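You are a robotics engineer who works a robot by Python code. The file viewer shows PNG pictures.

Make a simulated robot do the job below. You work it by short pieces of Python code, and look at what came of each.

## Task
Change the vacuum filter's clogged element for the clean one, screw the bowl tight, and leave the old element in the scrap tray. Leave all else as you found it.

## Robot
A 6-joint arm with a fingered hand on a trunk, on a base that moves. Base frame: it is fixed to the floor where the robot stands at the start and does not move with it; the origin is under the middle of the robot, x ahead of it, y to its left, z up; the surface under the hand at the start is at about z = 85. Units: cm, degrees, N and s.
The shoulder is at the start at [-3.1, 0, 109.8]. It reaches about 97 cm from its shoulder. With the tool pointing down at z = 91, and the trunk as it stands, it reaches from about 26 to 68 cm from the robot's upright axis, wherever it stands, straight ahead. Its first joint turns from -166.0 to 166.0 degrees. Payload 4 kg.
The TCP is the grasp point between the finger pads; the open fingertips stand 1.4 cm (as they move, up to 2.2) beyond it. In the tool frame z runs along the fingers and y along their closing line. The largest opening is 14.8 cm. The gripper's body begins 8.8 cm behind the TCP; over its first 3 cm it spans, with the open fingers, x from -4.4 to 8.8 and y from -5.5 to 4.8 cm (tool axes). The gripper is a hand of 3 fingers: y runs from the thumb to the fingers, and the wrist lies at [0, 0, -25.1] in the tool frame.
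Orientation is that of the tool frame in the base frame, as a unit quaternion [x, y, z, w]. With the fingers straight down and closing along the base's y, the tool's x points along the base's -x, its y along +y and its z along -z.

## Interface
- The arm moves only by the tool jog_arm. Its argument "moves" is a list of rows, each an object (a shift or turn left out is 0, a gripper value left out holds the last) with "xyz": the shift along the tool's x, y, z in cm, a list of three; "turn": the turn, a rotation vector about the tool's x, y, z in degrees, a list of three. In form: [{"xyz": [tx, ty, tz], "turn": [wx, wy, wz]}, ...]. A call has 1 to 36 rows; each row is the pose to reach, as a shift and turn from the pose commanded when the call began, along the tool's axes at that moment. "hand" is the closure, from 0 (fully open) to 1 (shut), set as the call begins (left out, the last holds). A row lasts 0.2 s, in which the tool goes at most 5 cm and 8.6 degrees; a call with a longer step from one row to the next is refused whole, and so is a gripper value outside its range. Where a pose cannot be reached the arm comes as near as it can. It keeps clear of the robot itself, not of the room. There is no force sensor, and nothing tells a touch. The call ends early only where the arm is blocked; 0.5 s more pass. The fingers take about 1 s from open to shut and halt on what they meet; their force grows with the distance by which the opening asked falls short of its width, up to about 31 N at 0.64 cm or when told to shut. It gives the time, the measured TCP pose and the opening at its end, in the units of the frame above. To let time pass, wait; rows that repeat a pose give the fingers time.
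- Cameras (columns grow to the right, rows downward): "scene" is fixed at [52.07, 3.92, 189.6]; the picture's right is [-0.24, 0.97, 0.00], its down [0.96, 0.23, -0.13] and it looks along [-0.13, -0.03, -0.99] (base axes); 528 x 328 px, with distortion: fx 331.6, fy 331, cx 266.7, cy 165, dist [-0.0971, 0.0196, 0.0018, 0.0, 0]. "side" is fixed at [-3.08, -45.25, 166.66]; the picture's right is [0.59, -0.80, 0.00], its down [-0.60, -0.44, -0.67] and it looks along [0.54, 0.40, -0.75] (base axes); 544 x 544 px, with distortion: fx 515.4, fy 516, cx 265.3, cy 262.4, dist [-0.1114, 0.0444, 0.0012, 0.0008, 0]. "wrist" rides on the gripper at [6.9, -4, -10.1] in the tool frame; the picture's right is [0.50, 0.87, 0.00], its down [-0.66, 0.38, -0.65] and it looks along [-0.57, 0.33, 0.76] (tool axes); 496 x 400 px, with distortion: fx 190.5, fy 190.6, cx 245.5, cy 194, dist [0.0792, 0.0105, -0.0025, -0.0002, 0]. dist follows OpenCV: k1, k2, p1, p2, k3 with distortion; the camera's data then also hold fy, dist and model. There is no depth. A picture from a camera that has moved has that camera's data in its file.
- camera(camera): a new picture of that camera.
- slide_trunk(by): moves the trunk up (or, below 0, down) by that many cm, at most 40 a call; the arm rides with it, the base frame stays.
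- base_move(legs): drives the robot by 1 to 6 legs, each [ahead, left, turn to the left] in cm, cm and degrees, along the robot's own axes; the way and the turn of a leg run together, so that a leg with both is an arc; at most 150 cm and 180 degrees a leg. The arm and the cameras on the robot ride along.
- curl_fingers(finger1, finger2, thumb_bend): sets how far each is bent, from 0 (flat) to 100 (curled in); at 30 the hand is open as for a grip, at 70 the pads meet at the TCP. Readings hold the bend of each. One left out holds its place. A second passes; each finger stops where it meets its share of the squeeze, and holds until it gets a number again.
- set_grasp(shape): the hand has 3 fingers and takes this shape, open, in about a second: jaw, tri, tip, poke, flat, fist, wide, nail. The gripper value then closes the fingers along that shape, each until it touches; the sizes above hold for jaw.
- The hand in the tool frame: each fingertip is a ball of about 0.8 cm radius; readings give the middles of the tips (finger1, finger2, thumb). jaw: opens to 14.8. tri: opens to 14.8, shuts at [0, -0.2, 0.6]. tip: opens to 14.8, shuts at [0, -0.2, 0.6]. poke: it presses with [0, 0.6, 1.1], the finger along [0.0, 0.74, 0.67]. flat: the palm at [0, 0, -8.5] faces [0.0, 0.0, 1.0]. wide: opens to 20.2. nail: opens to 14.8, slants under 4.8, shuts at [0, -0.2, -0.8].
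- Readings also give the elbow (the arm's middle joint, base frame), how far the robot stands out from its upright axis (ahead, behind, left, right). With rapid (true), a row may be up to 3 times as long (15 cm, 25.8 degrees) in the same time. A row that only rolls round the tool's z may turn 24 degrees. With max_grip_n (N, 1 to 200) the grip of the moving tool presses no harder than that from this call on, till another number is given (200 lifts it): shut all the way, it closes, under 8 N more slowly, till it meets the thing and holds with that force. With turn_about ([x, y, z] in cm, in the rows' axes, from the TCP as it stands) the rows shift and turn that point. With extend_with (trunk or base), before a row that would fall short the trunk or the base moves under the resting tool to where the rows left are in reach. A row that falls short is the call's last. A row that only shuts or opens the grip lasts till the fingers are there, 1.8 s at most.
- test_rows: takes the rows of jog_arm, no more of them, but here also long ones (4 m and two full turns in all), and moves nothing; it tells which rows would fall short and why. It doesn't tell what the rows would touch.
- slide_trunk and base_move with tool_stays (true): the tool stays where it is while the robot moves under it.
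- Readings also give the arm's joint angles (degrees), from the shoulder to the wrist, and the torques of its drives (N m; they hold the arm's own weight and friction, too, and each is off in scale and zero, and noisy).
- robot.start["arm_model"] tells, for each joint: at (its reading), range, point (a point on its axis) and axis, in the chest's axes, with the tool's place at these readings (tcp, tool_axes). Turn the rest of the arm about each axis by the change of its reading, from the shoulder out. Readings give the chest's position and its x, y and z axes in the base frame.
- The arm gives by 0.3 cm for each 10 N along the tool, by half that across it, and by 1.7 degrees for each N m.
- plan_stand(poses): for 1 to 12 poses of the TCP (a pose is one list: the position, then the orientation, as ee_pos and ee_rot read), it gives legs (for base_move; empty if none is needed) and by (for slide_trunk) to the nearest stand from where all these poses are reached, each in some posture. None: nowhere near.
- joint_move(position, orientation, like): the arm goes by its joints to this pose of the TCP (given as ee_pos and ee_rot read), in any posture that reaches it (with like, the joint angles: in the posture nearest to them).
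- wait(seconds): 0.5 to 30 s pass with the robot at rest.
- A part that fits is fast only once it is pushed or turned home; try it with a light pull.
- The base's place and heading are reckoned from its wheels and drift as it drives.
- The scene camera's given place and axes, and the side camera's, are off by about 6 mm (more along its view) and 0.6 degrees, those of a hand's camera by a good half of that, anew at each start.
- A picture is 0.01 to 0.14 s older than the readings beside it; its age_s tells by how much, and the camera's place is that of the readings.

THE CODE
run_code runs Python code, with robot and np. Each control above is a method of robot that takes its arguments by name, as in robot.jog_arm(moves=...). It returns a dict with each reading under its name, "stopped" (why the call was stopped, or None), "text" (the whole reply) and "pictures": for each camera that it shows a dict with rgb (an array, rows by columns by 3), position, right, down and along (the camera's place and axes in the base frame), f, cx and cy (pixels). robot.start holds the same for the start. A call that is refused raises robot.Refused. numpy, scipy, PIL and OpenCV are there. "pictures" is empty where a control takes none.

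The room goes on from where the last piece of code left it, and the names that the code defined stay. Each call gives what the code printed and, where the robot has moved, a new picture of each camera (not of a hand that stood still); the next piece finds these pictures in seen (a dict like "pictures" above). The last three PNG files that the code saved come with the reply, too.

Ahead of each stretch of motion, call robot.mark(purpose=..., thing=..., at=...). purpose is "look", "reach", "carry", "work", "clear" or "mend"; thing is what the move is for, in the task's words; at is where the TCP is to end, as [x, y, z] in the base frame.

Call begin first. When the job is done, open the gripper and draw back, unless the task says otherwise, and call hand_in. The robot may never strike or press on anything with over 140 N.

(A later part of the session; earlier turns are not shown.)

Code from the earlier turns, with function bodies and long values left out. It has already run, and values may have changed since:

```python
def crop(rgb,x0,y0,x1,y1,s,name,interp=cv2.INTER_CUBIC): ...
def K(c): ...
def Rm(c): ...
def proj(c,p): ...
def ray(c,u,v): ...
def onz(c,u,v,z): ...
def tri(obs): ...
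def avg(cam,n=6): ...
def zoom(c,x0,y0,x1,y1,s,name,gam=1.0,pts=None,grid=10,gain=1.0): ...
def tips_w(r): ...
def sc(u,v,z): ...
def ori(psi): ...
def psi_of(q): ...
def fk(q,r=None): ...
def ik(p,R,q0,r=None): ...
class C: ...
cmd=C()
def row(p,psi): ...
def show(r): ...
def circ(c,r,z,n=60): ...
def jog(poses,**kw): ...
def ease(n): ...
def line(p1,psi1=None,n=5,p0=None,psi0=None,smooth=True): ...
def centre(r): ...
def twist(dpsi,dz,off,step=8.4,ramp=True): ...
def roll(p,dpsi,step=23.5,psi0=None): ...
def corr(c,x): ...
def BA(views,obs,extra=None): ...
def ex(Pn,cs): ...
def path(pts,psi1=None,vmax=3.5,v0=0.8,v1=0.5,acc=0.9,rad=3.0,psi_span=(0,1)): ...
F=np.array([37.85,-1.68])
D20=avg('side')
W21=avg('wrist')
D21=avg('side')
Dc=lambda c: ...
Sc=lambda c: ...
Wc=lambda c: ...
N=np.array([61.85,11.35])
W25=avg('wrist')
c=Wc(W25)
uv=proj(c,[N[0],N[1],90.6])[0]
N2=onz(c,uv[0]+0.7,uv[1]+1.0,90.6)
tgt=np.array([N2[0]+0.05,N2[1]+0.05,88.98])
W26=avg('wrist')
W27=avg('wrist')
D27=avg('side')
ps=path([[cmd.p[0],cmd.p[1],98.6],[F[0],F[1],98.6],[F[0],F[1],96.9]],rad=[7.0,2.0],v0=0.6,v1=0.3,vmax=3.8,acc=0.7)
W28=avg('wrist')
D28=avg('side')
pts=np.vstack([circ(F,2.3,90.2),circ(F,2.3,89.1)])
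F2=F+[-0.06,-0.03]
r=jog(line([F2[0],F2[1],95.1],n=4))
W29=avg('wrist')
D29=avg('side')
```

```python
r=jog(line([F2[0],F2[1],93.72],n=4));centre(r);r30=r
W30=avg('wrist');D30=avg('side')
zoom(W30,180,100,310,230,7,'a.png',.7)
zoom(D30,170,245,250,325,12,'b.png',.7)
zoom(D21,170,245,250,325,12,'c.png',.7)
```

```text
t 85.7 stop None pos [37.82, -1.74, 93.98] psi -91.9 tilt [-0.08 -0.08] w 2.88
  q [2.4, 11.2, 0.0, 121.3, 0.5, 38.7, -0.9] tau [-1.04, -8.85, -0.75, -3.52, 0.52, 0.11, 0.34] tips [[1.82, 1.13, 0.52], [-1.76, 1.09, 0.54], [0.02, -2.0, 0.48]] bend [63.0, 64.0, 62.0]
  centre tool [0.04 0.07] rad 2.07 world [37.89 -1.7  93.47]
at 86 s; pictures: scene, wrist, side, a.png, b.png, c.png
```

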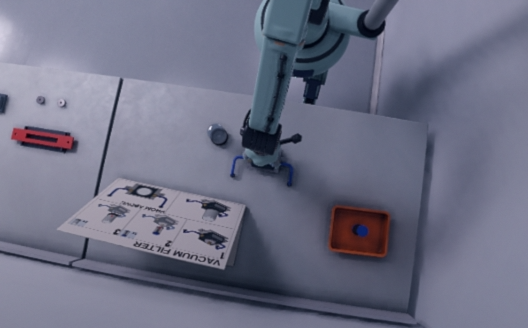

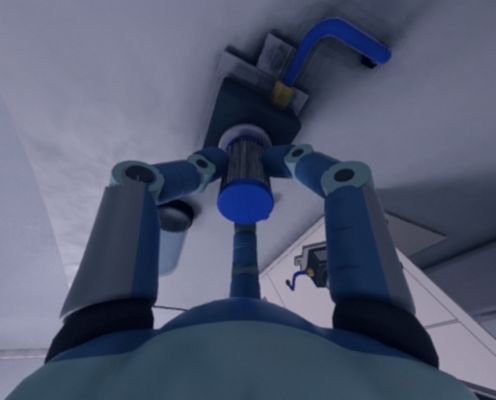

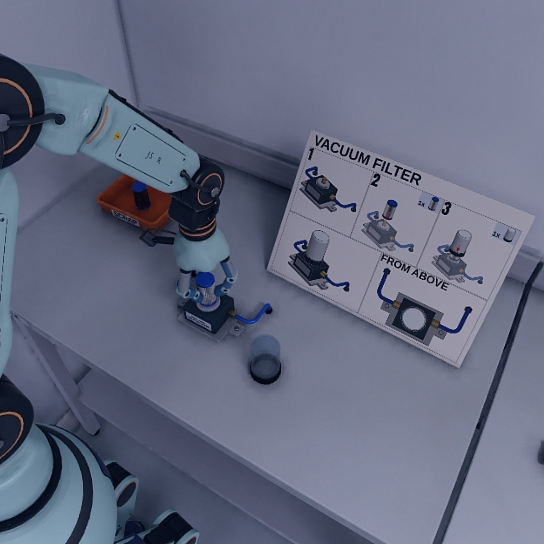

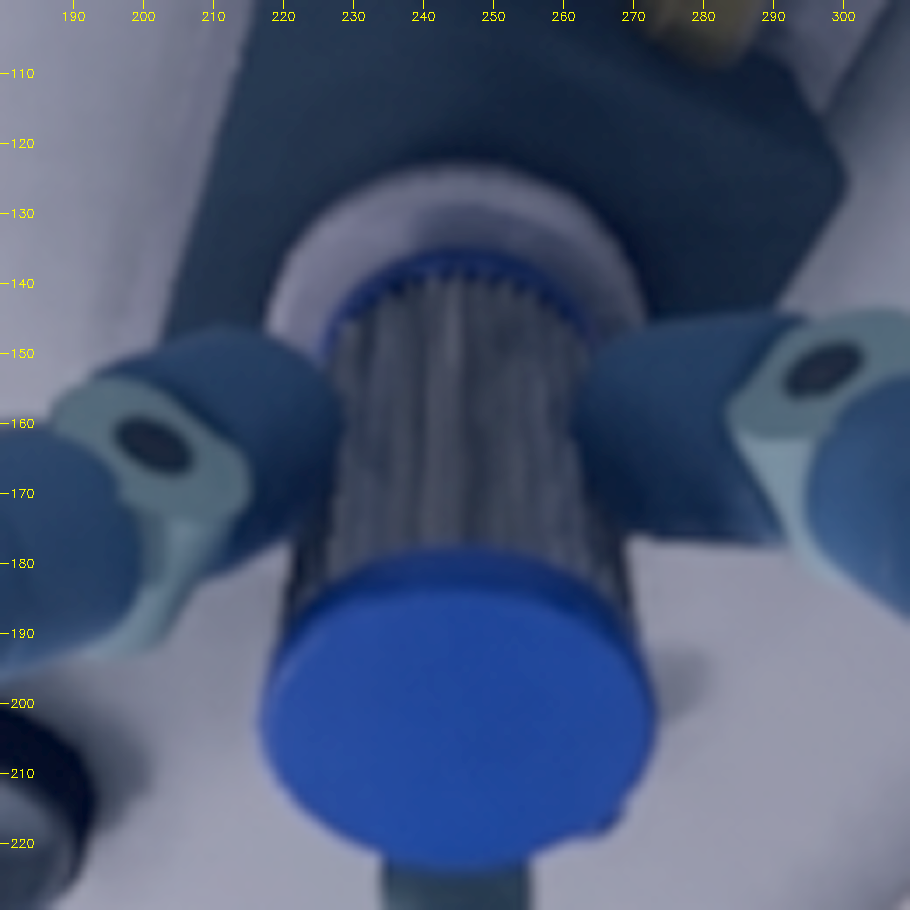

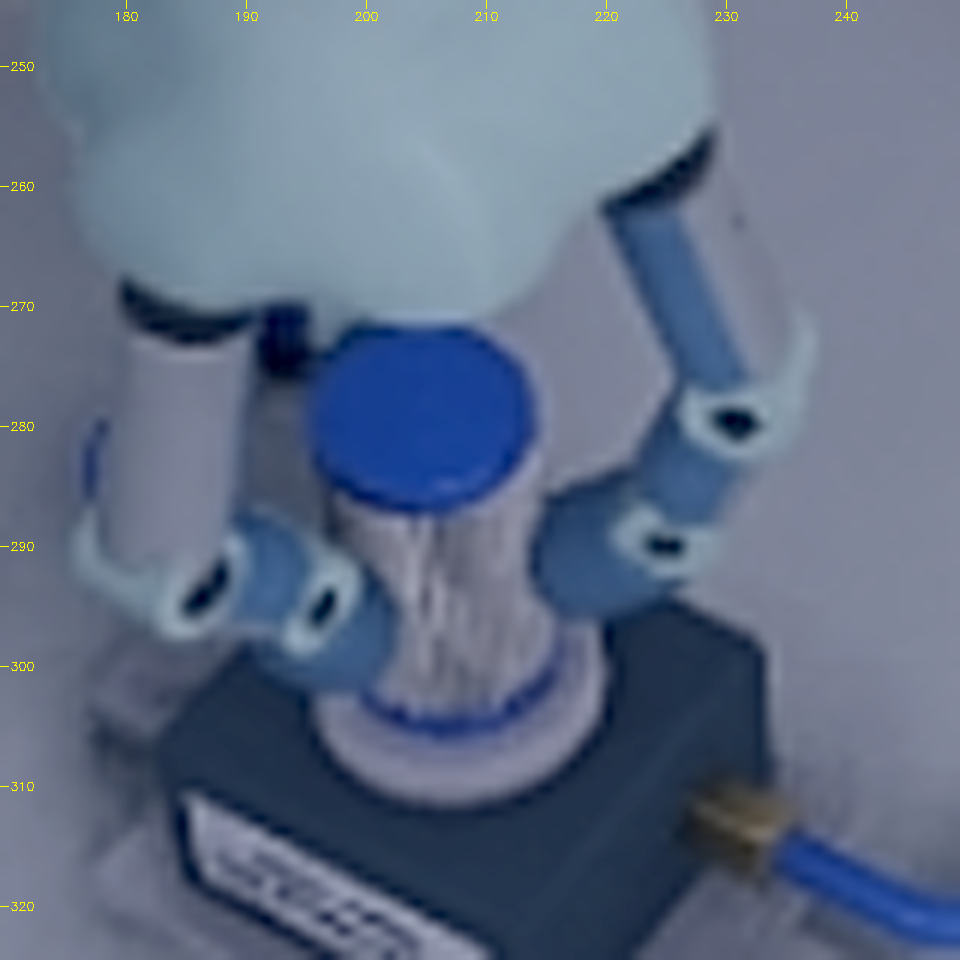

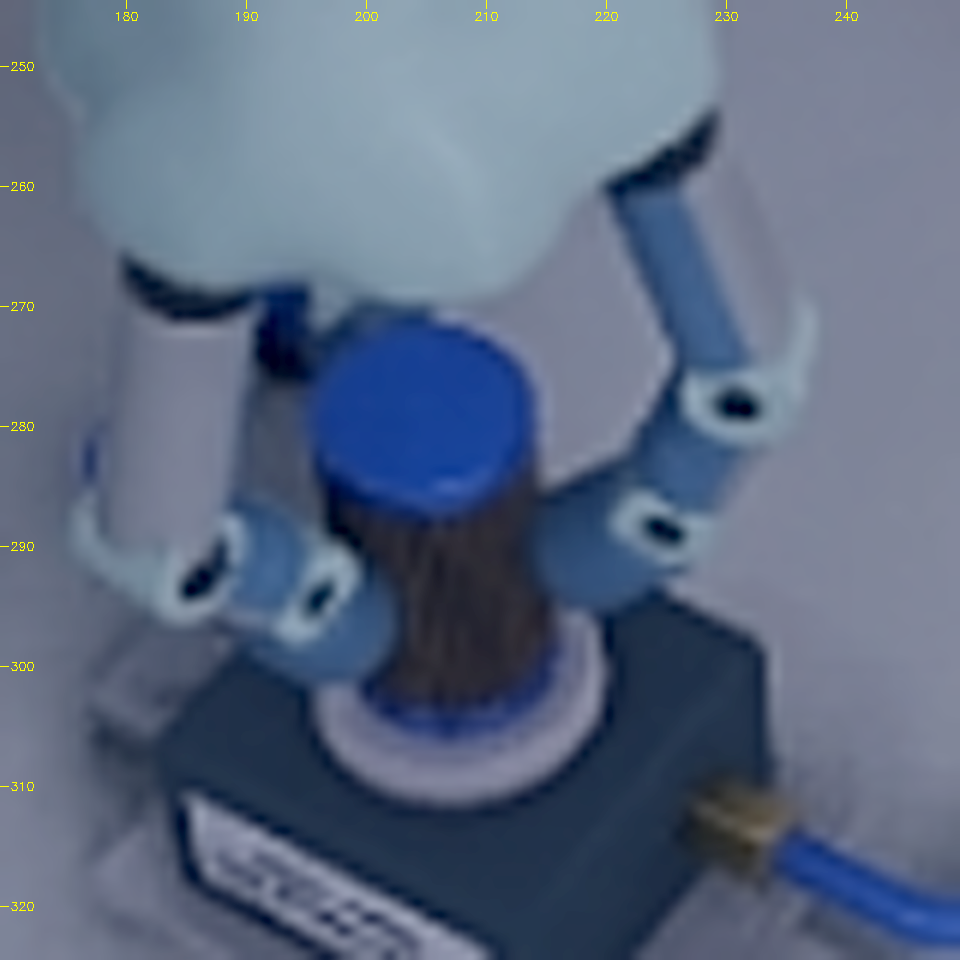

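```python
r=jog(line([F2[0],F2[1],93.42],n=1));centre(r);r31=r
W31=avg('wrist');D31=avg('side',12)
def prof(D,u0,u1,v0,v1):
    a=D['rgb'][v0:v1,u0:u1].astype(float); return ((a[...,2]-a[...,0])/(a.sum(2))*100).mean(1).round(0)
for n,D in [('old',D21),('old20',D20),('new9N',D30),('new18N',D31)]:
    print(n,prof(D,203,208,283,291),prof(D,205,209,301,310))
for n,W in [('old',W21),('new9N',W30),('new18N',W31)]:
    print(n,W['rgb'][116:140,242:248,0].mean(1).round(0))
```

```text
t 86.1 stop None pos [37.81, -1.73, 93.94] psi -91.9 tilt [ 0.08 -0.08] w 2.89
  q [2.4, 11.3, 0.0, 121.3, 0.4, 38.5, -0.8] tau [-1.05, -6.82, -0.76, -2.46, 0.61, -0.01, 0.29] tips [[1.82, 1.13, 0.52], [-1.76, 1.09, 0.54], [0.02, -2.0, 0.48]] bend [64.0, 64.0, 62.0]
  centre tool [0.04 0.07] rad 2.07 world [37.88 -1.69 93.43]
old [68. 69. 59. 56. 56. 48. 19. 13.] [ 8. 16. 36. 44. 53. 32. 17. 13. 10.]
old20 [68. 69. 60. 57. 53. 49. 18.  9.] [12. 20. 41. 47. 55. 34. 18. 13. 10.]
new9N [68. 69. 59. 60. 58. 17. 11.  8.] [10. 10. 14. 29. 57. 34. 17. 13. 10.]
new18N [68. 69. 59. 60. 57. 16. 10.  8.] [ 9. 10. 14. 28. 57. 33. 17. 13. 10.]
old [ 8.  6.  4.  8. 23. 40. 52. 59. 60. 58. 53. 48. 42. 36. 32. 27. 16.  9.
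  8.  5.  2.  4.  6.  6.]
new9N [ 9.  9.  8.  6.  6.  4.  7. 20. 37. 55. 64. 66. 61. 48. 40. 37. 33. 31.
 25. 15.  8.  9. 10. 13.]
new18N [ 9.  8.  8.  7.  6.  4.  4. 13. 28. 45. 59. 64. 61. 53. 42. 38. 34. 30.
 27. 18.  7.  7. 11. 11.]
at 86 s; pictures: scene, wrist, side
```

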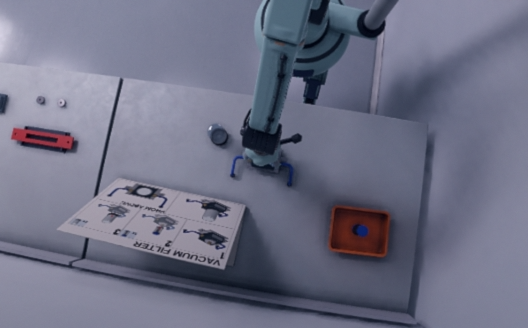

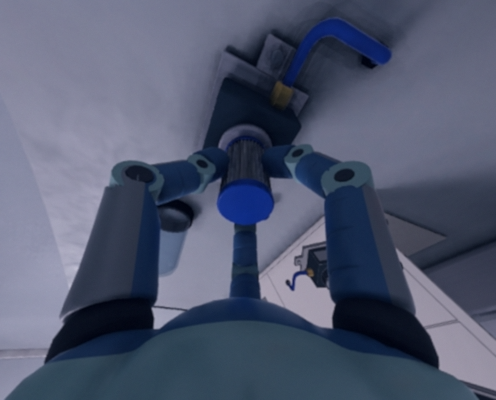

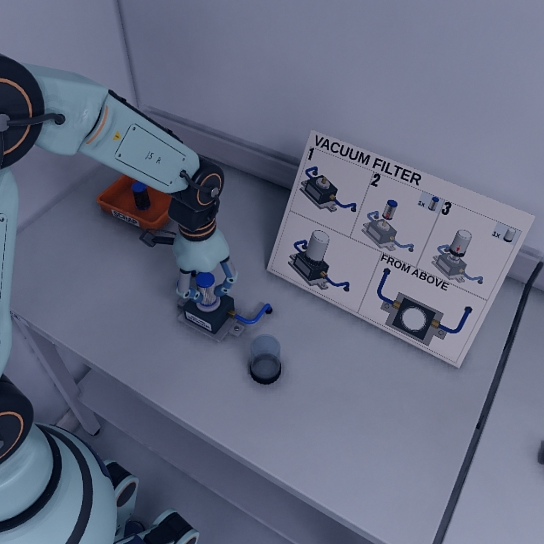

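```python
Bb=np.array([34.6,-17.36])
pts=np.vstack([circ(Bb,2.72,84.7,40),circ(Bb,2.45,93.0,40)])
zoom(D31,235,320,300,395,12,'c.png',.7,pts=proj(Dc(D31),pts))
robot.mark(purpose='clear',thing='clean element',at=[F2[0],F2[1],99])
r=jog([(np.array([F2[0],F2[1],94.0]),cmd.psi)]*2,hand=0.46)
robot.mark(purpose='reach',thing='bowl',at=[Bb[0],Bb[1],89.4])
ps=path([[F2[0],F2[1],100.2],[Bb[0],Bb[1],98.8],[Bb[0],Bb[1],89.45]],psi1=42,rad=[2.0,3.0],v0=0.8,v1=0.4,vmax=3.2,acc=0.9)
print(np.array([np.r_[p,s] for p,s in ps]).round(1))
r=jog(ps);r32=r
W32=avg('wrist');D32=avg('side')
zoom(W32,150,90,340,280,5,'a.png',.7,pts=proj(Wc(W32),pts))
zoom(D32,165,250,335,390,7,'b.png',.7)
```

```text
t 87.0 stop None pos [37.6, -1.63, 93.86] psi -91.9 tilt [-0.16 -0.16] w 6.39
  q [2.3, 11.2, 0.0, 121.4, 0.5, 38.6, -0.8] tau [-0.18, -12.49, -0.63, -6.19, 0.43, 0.12, 0.28] tips [[3.4, 1.98, 0.6], [-3.44, 1.97, 0.66], [-0.06, -3.89, 0.62]] bend [53.0, 53.0, 53.0]
[[ 37.8  -1.7  94.9 -83.6]
 [ 37.8  -1.7  96.4 -75.2]
 [ 37.8  -1.7  98.4 -66.9]
 [ 37.5  -3.2 100.  -58.5]
 [ 37.   -5.6  99.9 -50.1]
 [ 36.5  -8.1  99.6 -41.8]
 [ 36.  -10.5  99.4 -33.4]
 [ 35.5 -13.   99.2 -25. ]
 [ 35.  -15.4  98.9 -16.6]
 [ 34.6 -17.1  97.3  -8.2]
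 [ 34.6 -17.4  95.2   0.1]
 [ 34.6 -17.4  93.4   8.5]
 [ 34.6 -17.4  91.9  16.9]
 [ 34.6 -17.4  90.7  25.2]
 [ 34.6 -17.4  89.9  33.6]
 [ 34.6 -17.4  89.4  42. ]]
t 90.7 stop None pos [34.69, -17.42, 89.57] psi 41.8 tilt [-0.23  0.28] w 7.91
  q [25.5, 18.1, 0.0, 121.5, 7.1, 32.8, -163.1] tau [0.46, -14.0, -0.7, -5.96, 0.26, 0.0, 0.31] tips [[4.11, 2.47, 0.54], [-4.04, 2.42, 0.56], [0.09, -4.68, 0.62]] bend [49.0, 49.0, 49.0]
at 91 s; pictures: scene, wrist, side, c.png, a.png, b.png
```

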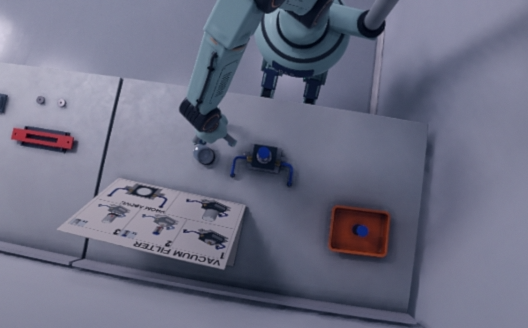

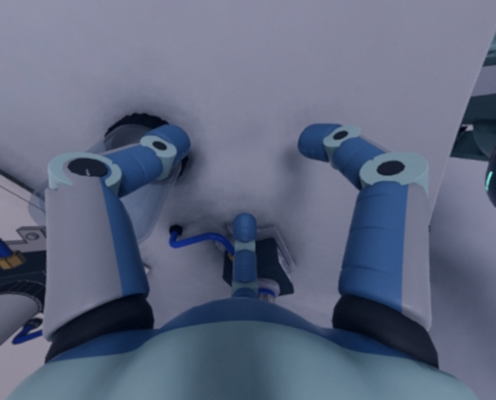

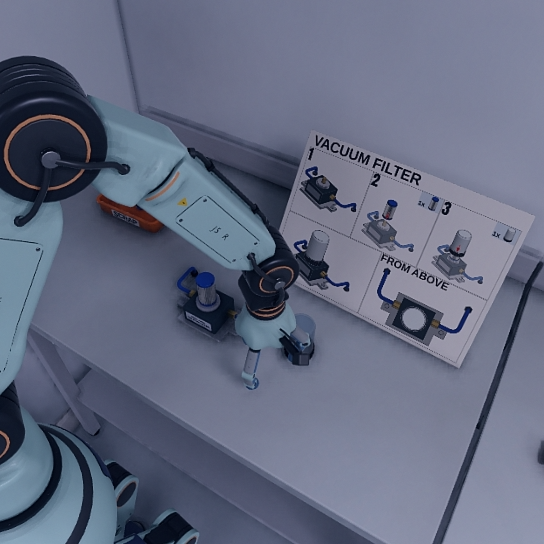

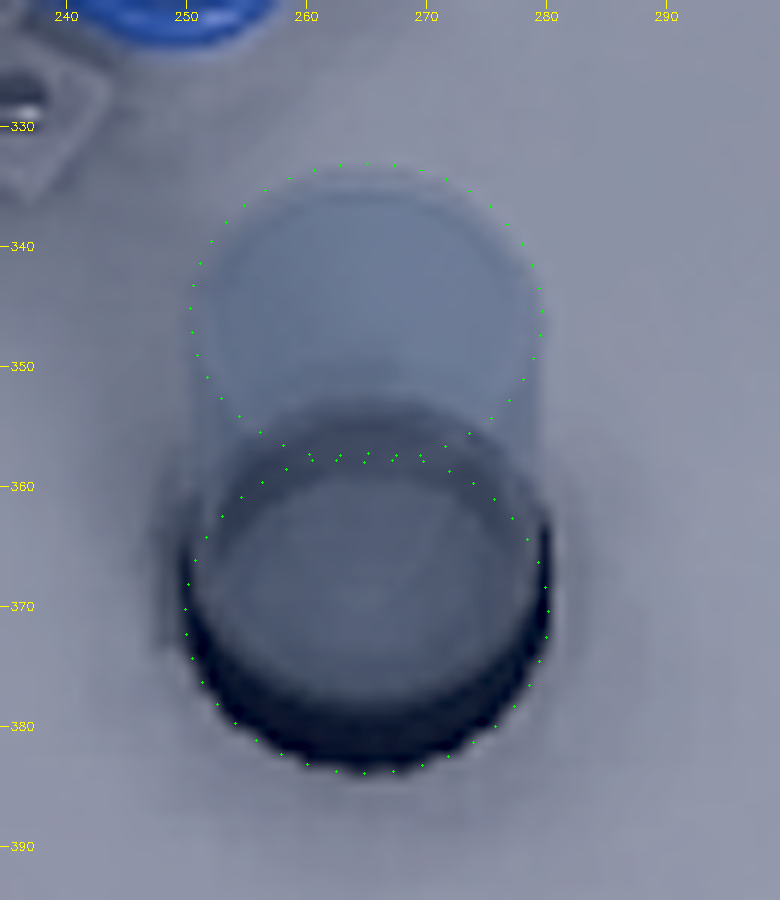

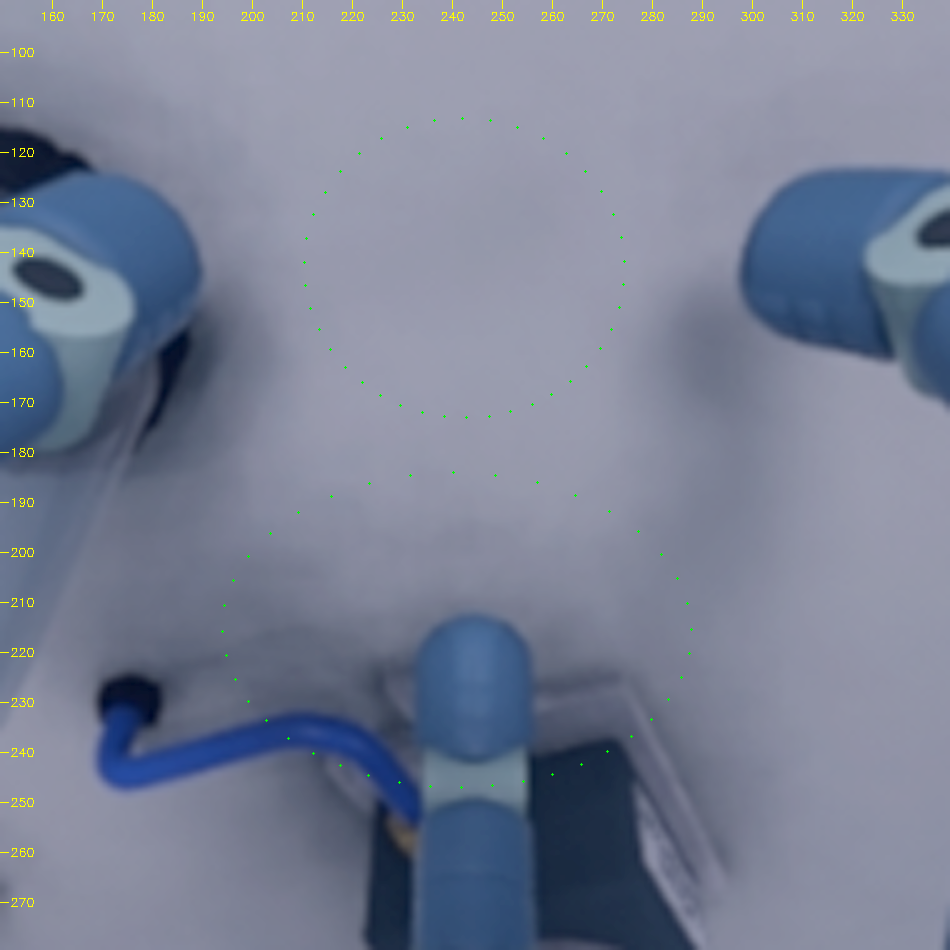

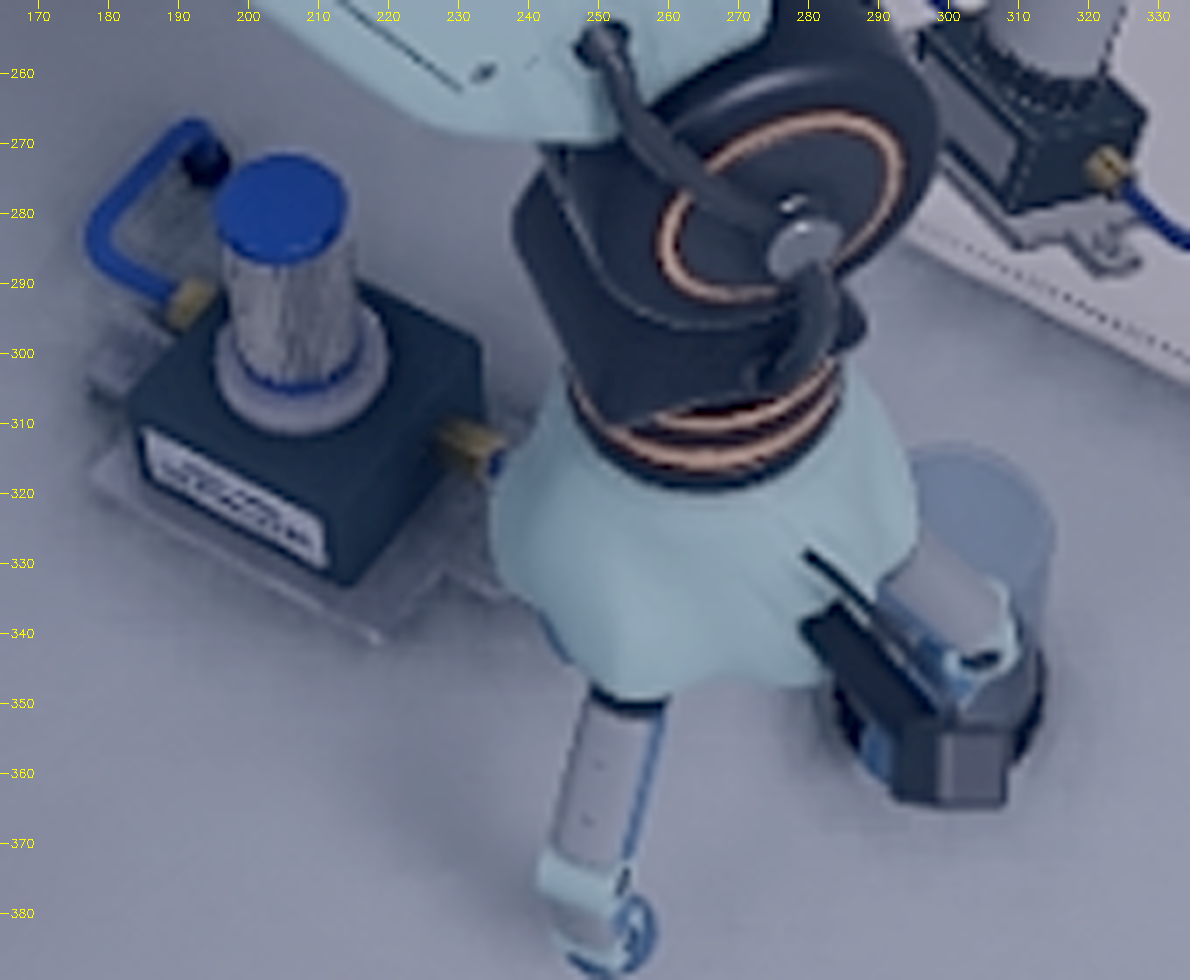

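```python
print(r32['text'])
S32=avg('scene');W32=avg('wrist');D32=avg('side')
cS=Sc(S32)
Bn=onz(cS,205.5,156.5,85.5)[:2];print(Bn)
print(tri([(Dc(D32),300.3,324.5),(cS,203.3,154.2)]))
pts=np.vstack([circ(Bn,2.72,84.7,40),circ(Bn,2.45,93.0,40)])
zoom(S32,175,115,245,185,13,'a.png',.7,pts=proj(cS,pts))
zoom(W32,0,90,220,290,5,'b.png',.7,pts=proj(Wc(W32),pts))
zoom(D32,265,300,335,380,12,'c.png',.7,pts=proj(Dc(D32),pts))
print(tips_w(r32))
```

```text
clock: 90.7
ee_pos: [34.69, -17.42, 89.57]
ee_rot: [-0.357, 0.934, 0.003, -0.001]
grip_width: 7.91
shape: jaw
bend: [49.0, 49.0, 49.0]
fingertips: [[4.11, 2.47, 0.54], [-4.04, 2.42, 0.56], [0.09, -4.68, 0.62]]
joint angles: [25.5, 18.1, 0.0, 121.5, 7.1, 32.8, -163.1]
joint torques: [0.46, -14.0, -0.7, -5.96, 0.26, 0.0, 0.31]
elbow: [15.44, -6.6, 141.77]
joints allow a turn about the tool's z of: [330.0, -10.0]
trunk travel left (down, up): [-25.0, 6.7]
robot x, y, heading: [-0.0, -0.12, 0.2]
stands out: [40.7, 29.3, 35.1, 27.9]
chest position: [-5.95, -0.01, 110.3]
chest axes: [[0.988, 0.0, -0.1542], [0.0, 1.0, 0.0], [0.1542, 0.0, 0.988]]
[ 41.79091362 -19.80649371]
(array([ 42.05252104, -19.28424731,  92.0713147 ]), [array([-1.1,  0.1]), array([-0.6,  0.3])])
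[[ 29.97819337 -18.31851011  89.0444928 ]
 [ 36.08364342 -12.91957016  89.02641076]
 [ 37.74198767 -20.9637705   88.92041403]]
at 91 s; pictures: a.png, b.png, c.png
```

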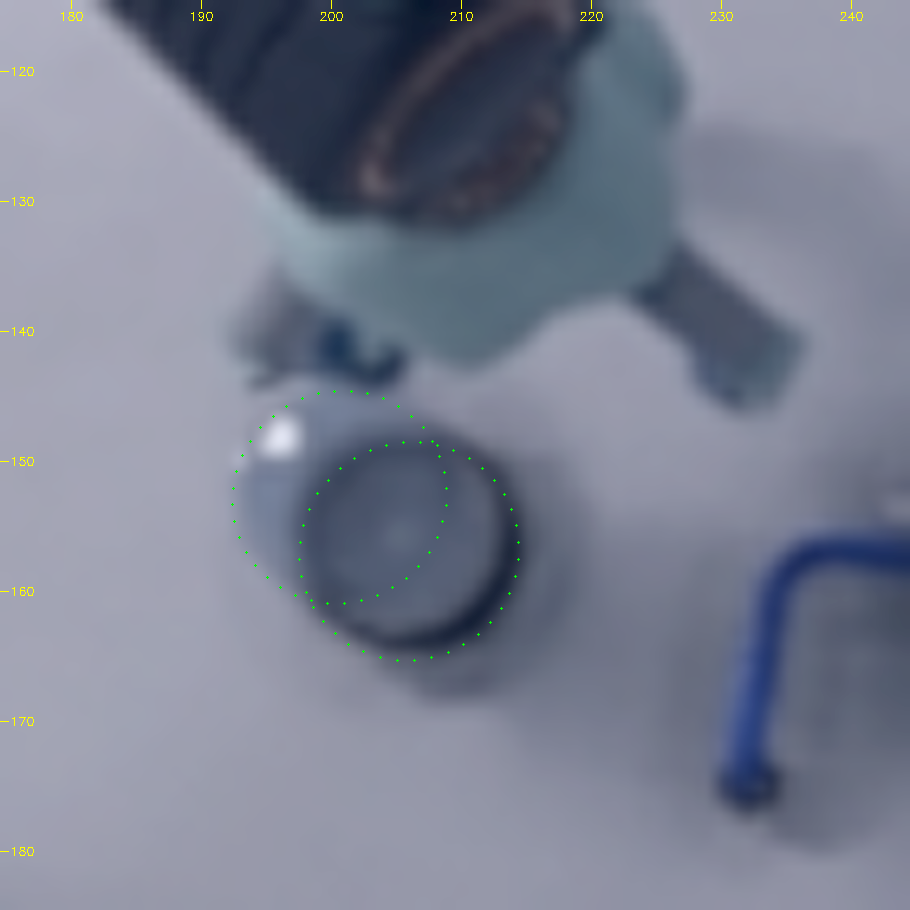

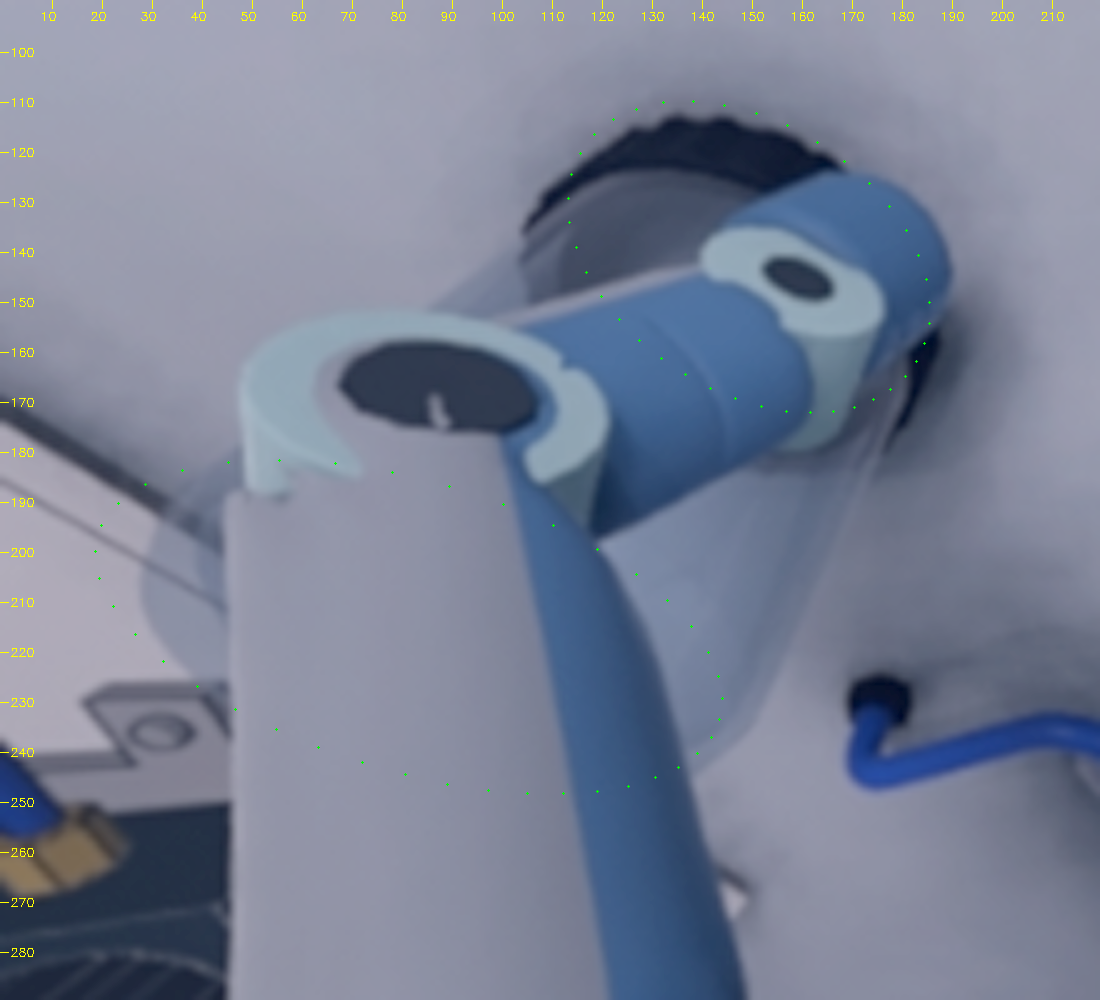

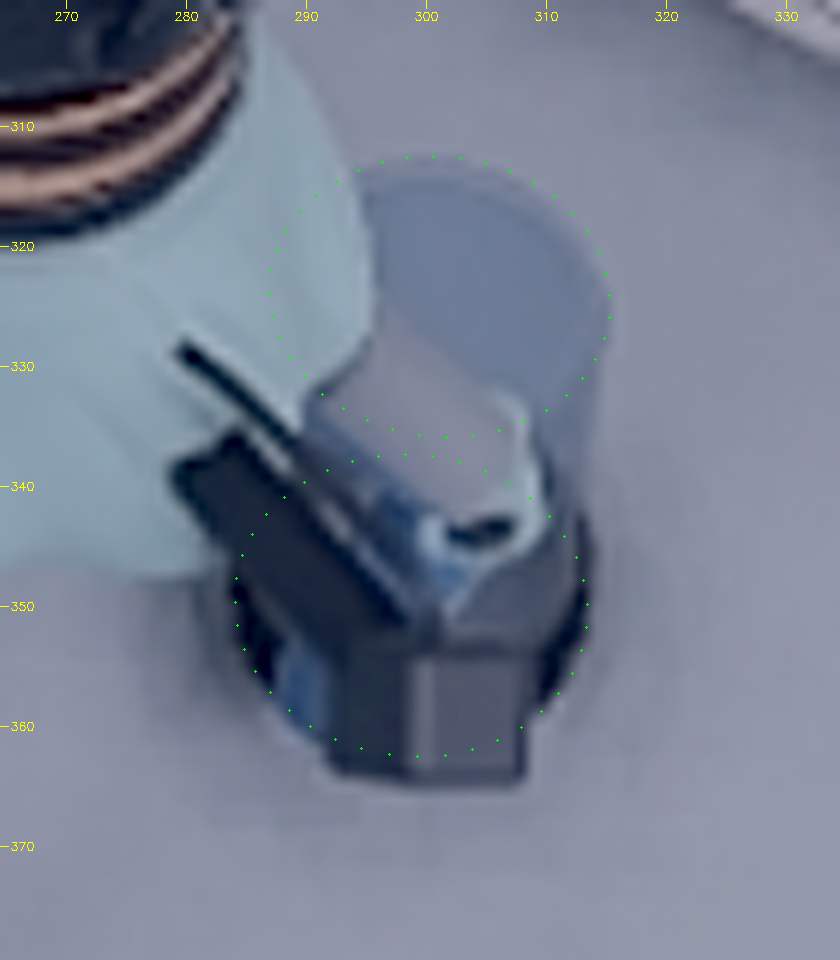

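```python
Bn=np.array([41.72,-19.65])
robot.mark(purpose='mend',thing='bowl',at=[Bn[0],Bn[1],89.45])
ps=path([[33.9,-17.9,97.3],[Bn[0],Bn[1],97.3],[Bn[0],Bn[1],95.4]],rad=[1.8,1.8],v0=0.7,v1=0.4,vmax=2.6,acc=0.8)
print(np.array([np.r_[p,s] for p,s in ps]).round(1))
r=jog(ps);r33=r
W33=avg('wrist');D33=avg('side')
pts=np.vstack([circ(Bn,2.72,84.7,40),circ(Bn,2.45,92.8,40)])
zoom(W33,170,70,320,220,6,'a.png',.7,pts=proj(Wc(W33),pts))
zoom(D33,255,280,345,380,9,'b.png',.7,pts=proj(Dc(D33),pts))
```

```text
[[ 34.5 -17.4  90.4  42. ]
 [ 34.4 -17.5  92.   42. ]
 [ 34.2 -17.7  94.3  42. ]
 [ 34.2 -17.9  96.6  42. ]
 [ 36.3 -18.4  97.3  42. ]
 [ 38.4 -18.9  97.3  42. ]
 [ 40.1 -19.3  97.3  42. ]
 [ 41.3 -19.6  96.8  42. ]
 [ 41.7 -19.6  96.   42. ]
 [ 41.7 -19.6  95.4  42. ]]
t 93.0 stop None pos [41.81, -19.8, 95.42] psi 42.2 tilt [-0.19  0.17] w 7.91
  q [24.8, 20.0, 0.0, 104.4, 5.1, 47.8, -160.2] tau [0.59, -15.87, -0.65, -6.92, 0.37, -0.01, 0.24] tips [[4.11, 2.47, 0.54], [-4.04, 2.42, 0.56], [0.09, -4.68, 0.62]] bend [49.0, 49.0, 49.0]
at 93 s; pictures: scene, wrist, side, a.png, b.png
```

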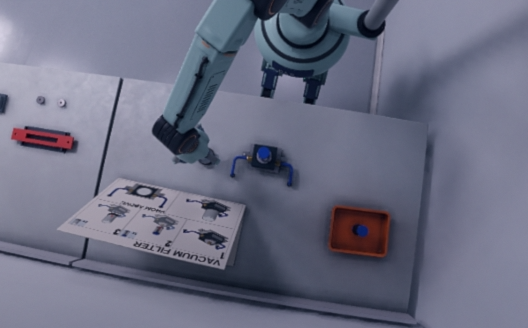

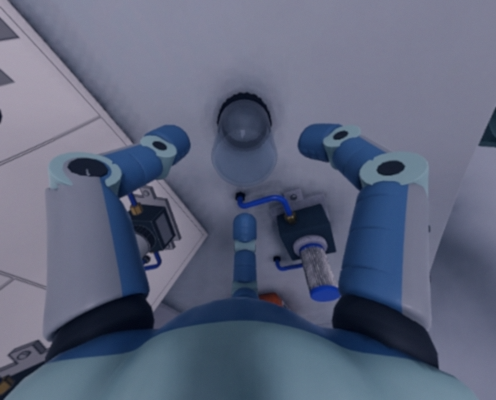

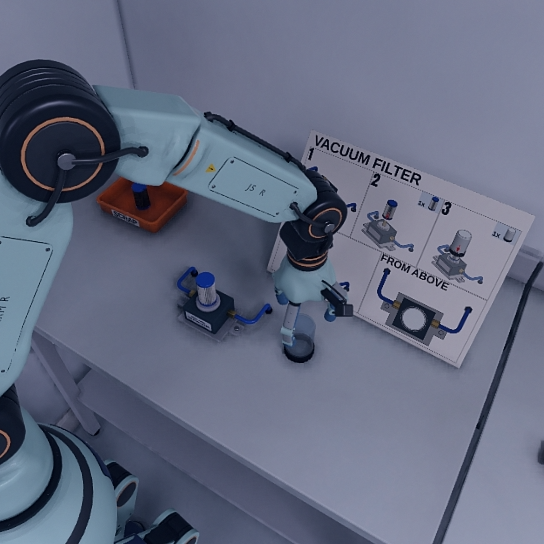

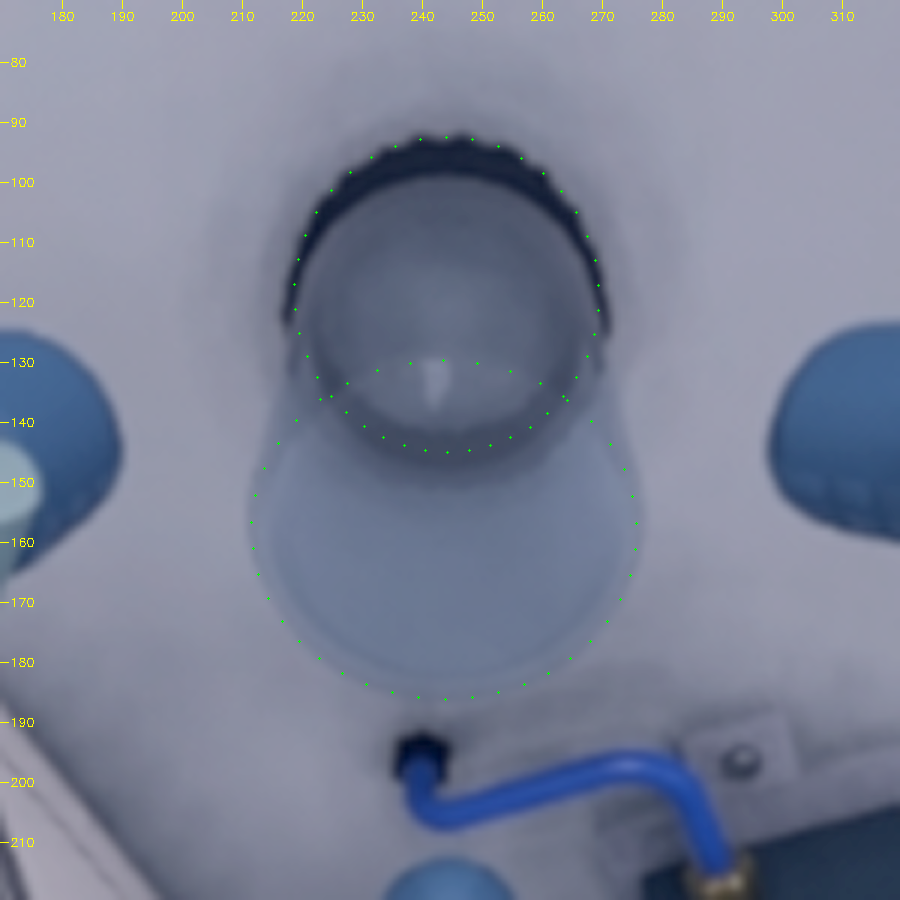

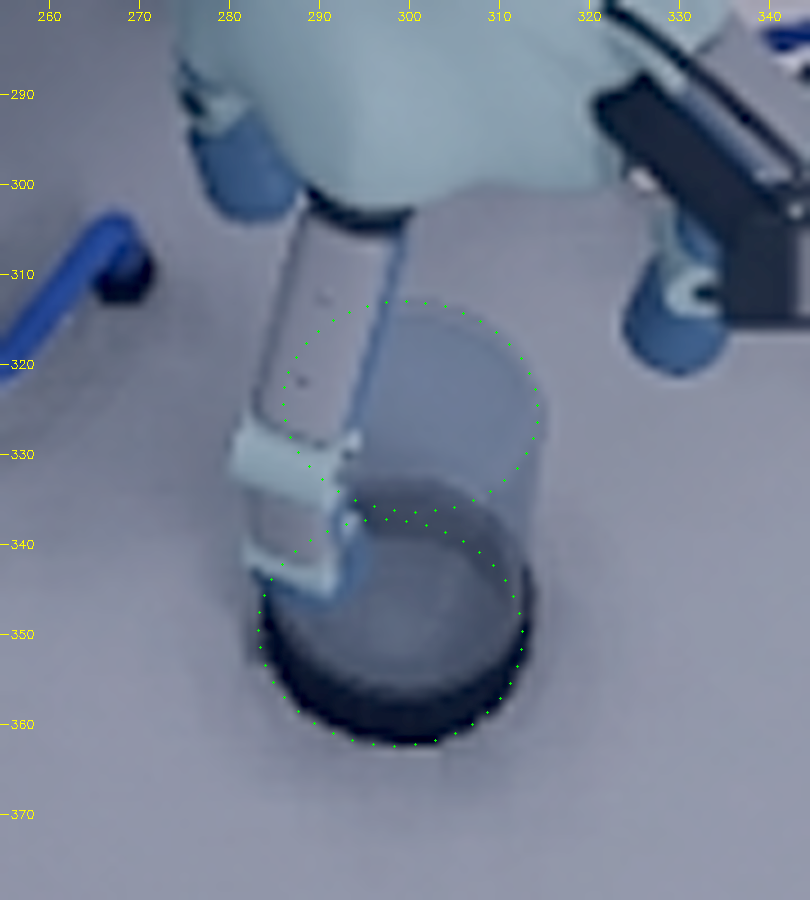

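```python
robot.mark(purpose='reach',thing='bowl',at=[Bn[0],Bn[1],89.35])
r=jog(line([Bn[0]+0.02,Bn[1]-0.02,89.35],n=5));r34=r
W34=avg('wrist')
pts=np.vstack([circ(Bn,2.72,84.7,40),circ(Bn,2.45,92.8,40)])
zoom(W34,170,100,320,260,6,'a.png',.7,pts=proj(Wc(W34),pts))
# grip only if the dark collar is where it should be
g=W34['rgb'].astype(float).mean(2)
ok=g[118:126,238:250].mean()<0.5*g[95:105,238:250].mean();print('collar seen',ok)
if ok:
    r=jog([(cmd.p.copy(),cmd.psi)],hand=1.0,max_grip_n=200);centre(r);r35=r
    W35=avg('wrist');D35=avg('side')
    zoom(W35,170,100,320,260,6,'b.png',.7,pts=proj(Wc(W35),pts))
```

```text
t 94.4 stop None pos [42.04, -19.74, 89.46] psi 42.2 tilt [-0.08  0.21] w 7.91
  q [24.3, 26.1, 0.0, 106.1, 5.9, 39.9, -160.7] tau [1.02, -16.21, -0.66, -6.26, 0.34, -0.04, 0.26] tips [[4.11, 2.47, 0.54], [-4.04, 2.42, 0.56], [0.09, -4.68, 0.62]] bend [49.0, 49.0, 49.0]
collar seen True
t 96.1 stop None pos [42.04, -19.75, 89.45] psi 42.2 tilt [-0.08  0.21] w 4.74
  q [24.3, 26.1, 0.0, 106.1, 5.9, 39.9, -160.7] tau [0.79, -16.4, -0.74, -6.51, 0.26, -0.02, 0.33] tips [[2.79, 1.72, 0.46], [-2.7, 1.49, 0.52], [0.02, -2.96, 0.52]] bend [57.0, 58.0, 57.0]
  centre tool [0.11 0.15] rad 3.11 world [ 41.86 -19.71  88.95]
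at 96 s; pictures: scene, wrist, side, a.png, b.png
```

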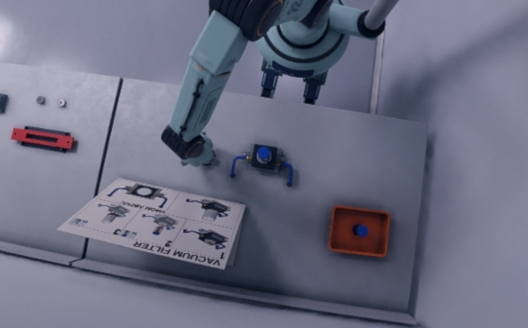

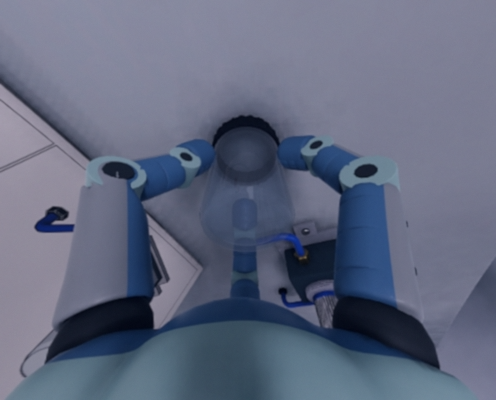

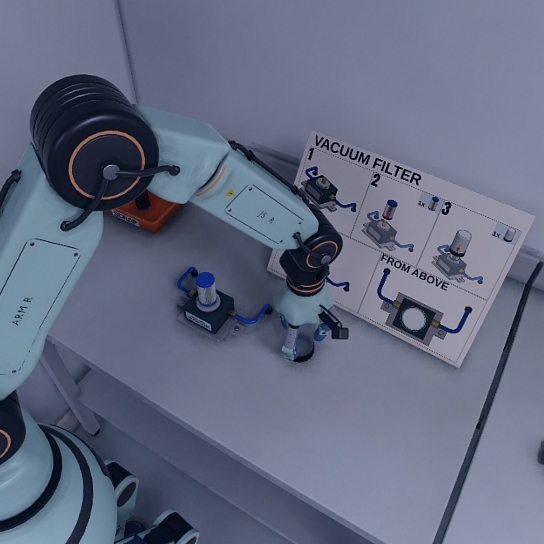

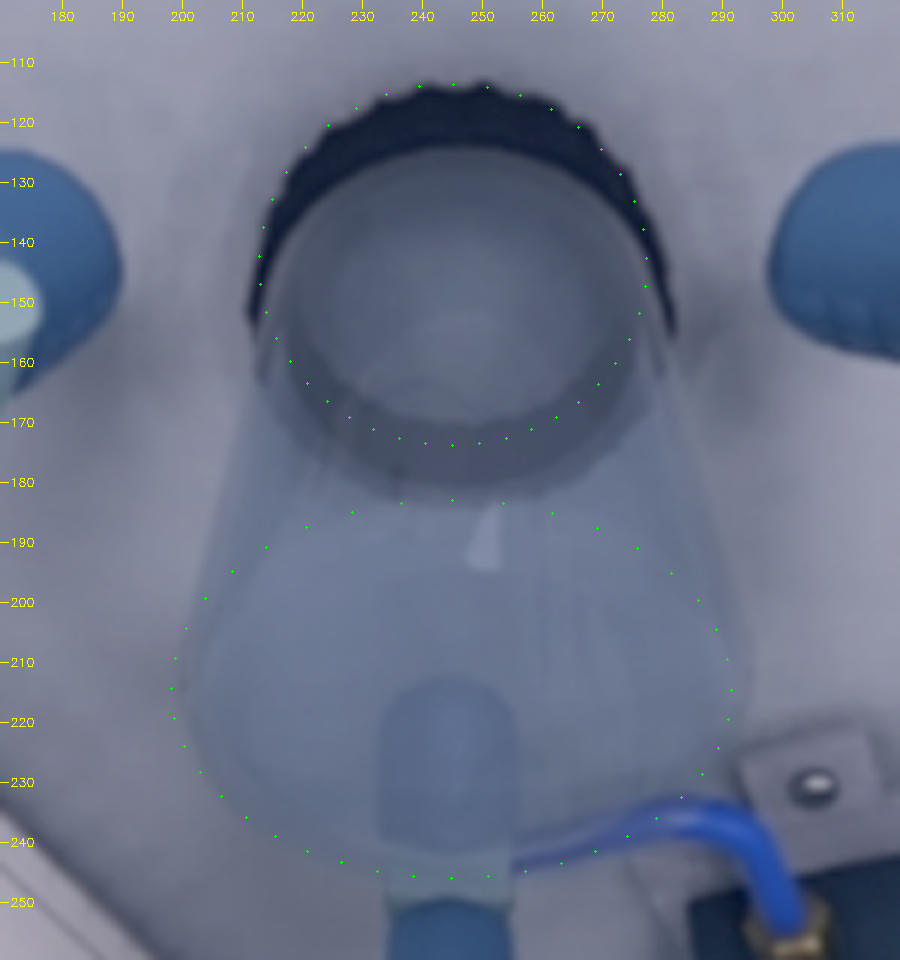

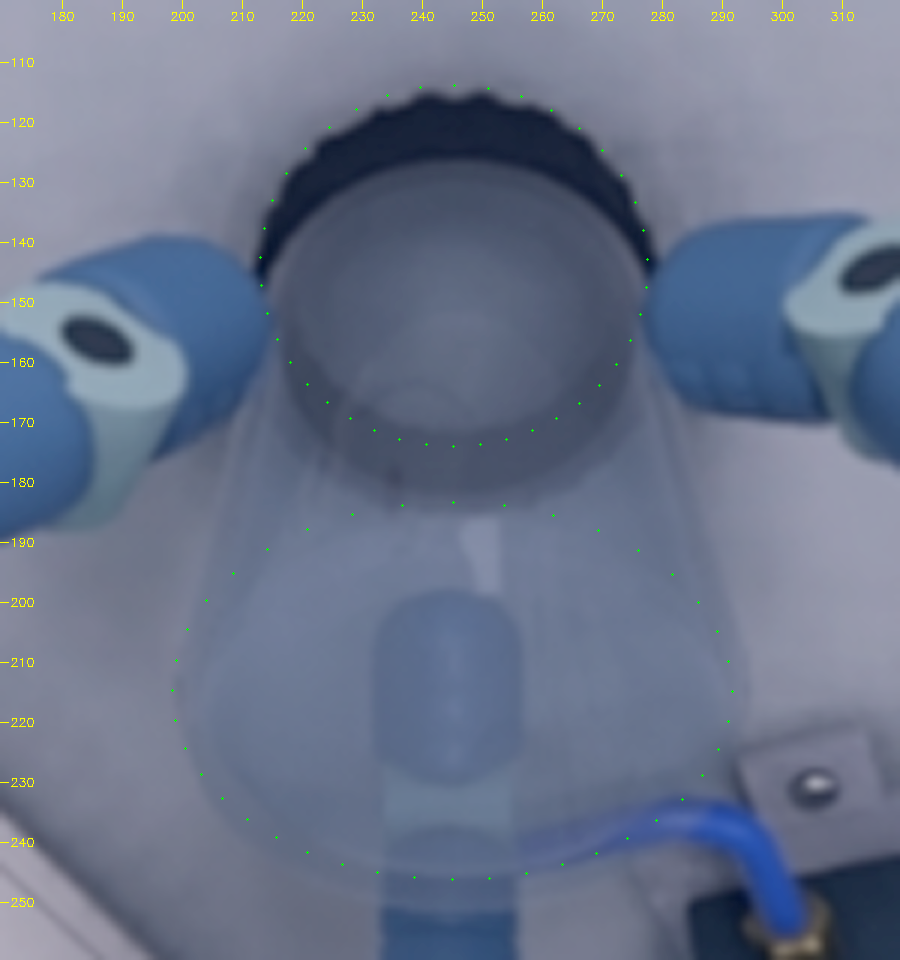

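```python
offB=np.array([0.09,0.12,0])
pF=np.r_[F,0]-ori(70).apply(offB);print(pF)
ps=path([[cmd.p[0],cmd.p[1],103.8],[pF[0],pF[1],103.8],[pF[0],pF[1],101.7]],psi1=70,rad=[7.0,2.0],v0=0.4,v1=0.3,vmax=3.4,acc=0.7,psi_span=(0.15,0.9))
print(np.array([np.r_[p,s] for p,s in ps]).round(1))
robot.mark(purpose='carry',thing='bowl',at=[pF[0],pF[1],94.4])
r=jog(ps,hand=1.0);centre(r);r36=r
W36=avg('wrist');D36=avg('side')
z=r['ee_pos'][2]
pts=np.vstack([circ(F,2.72,z-4.75,40),circ(F,2.45,z+3.45,40),circ(F,1.68,96.04,30)])
zoom(W36,170,80,320,260,6,'a.png',.7,pts=proj(Wc(W36),pts))
zoom(D36,160,220,250,325,10,'b.png',.7,pts=proj(Dc(D36),pts))
```

```text
[37.99354493 -1.63647008  0.        ]
[[ 41.7 -19.7  90.1  42. ]
 [ 41.7 -19.7  91.4  42. ]
 [ 41.7 -19.7  93.5  43.9]
 [ 41.7 -19.7  96.2  46.4]
 [ 41.7 -19.4  99.4  48.8]
 [ 41.4 -17.8 102.2  51.3]
 [ 40.8 -14.9 103.6  53.8]
 [ 40.1 -11.8 103.8  56.3]
 [ 39.5  -9.  103.8  58.8]
 [ 39.   -6.6 103.8  61.3]
 [ 38.6  -4.6 103.8  63.8]
 [ 38.3  -2.9 103.7  66.3]
 [ 38.1  -1.9 103.   68.8]
 [ 38.   -1.7 102.2  70. ]
 [ 38.   -1.6 101.7  70. ]]
t 99.4 stop None pos [38.01, -1.56, 101.83] psi 69.8 tilt [-0.16  0.03] w 4.7
  q [2.4, 3.8, 0.0, 116.3, 0.4, 51.3, -162.5] tau [0.05, -12.21, -0.87, -7.34, 0.36, 0.01, 0.28] tips [[2.79, 1.72, 0.46], [-2.7, 1.49, 0.52], [-0.06, -2.88, 0.43]] bend [57.0, 59.0, 58.0]
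  centre tool [0.1 0.2] rad 3.09 world [ 37.78  -1.59 101.36]
at 99 s; pictures: scene, wrist, side, a.png, b.png
```

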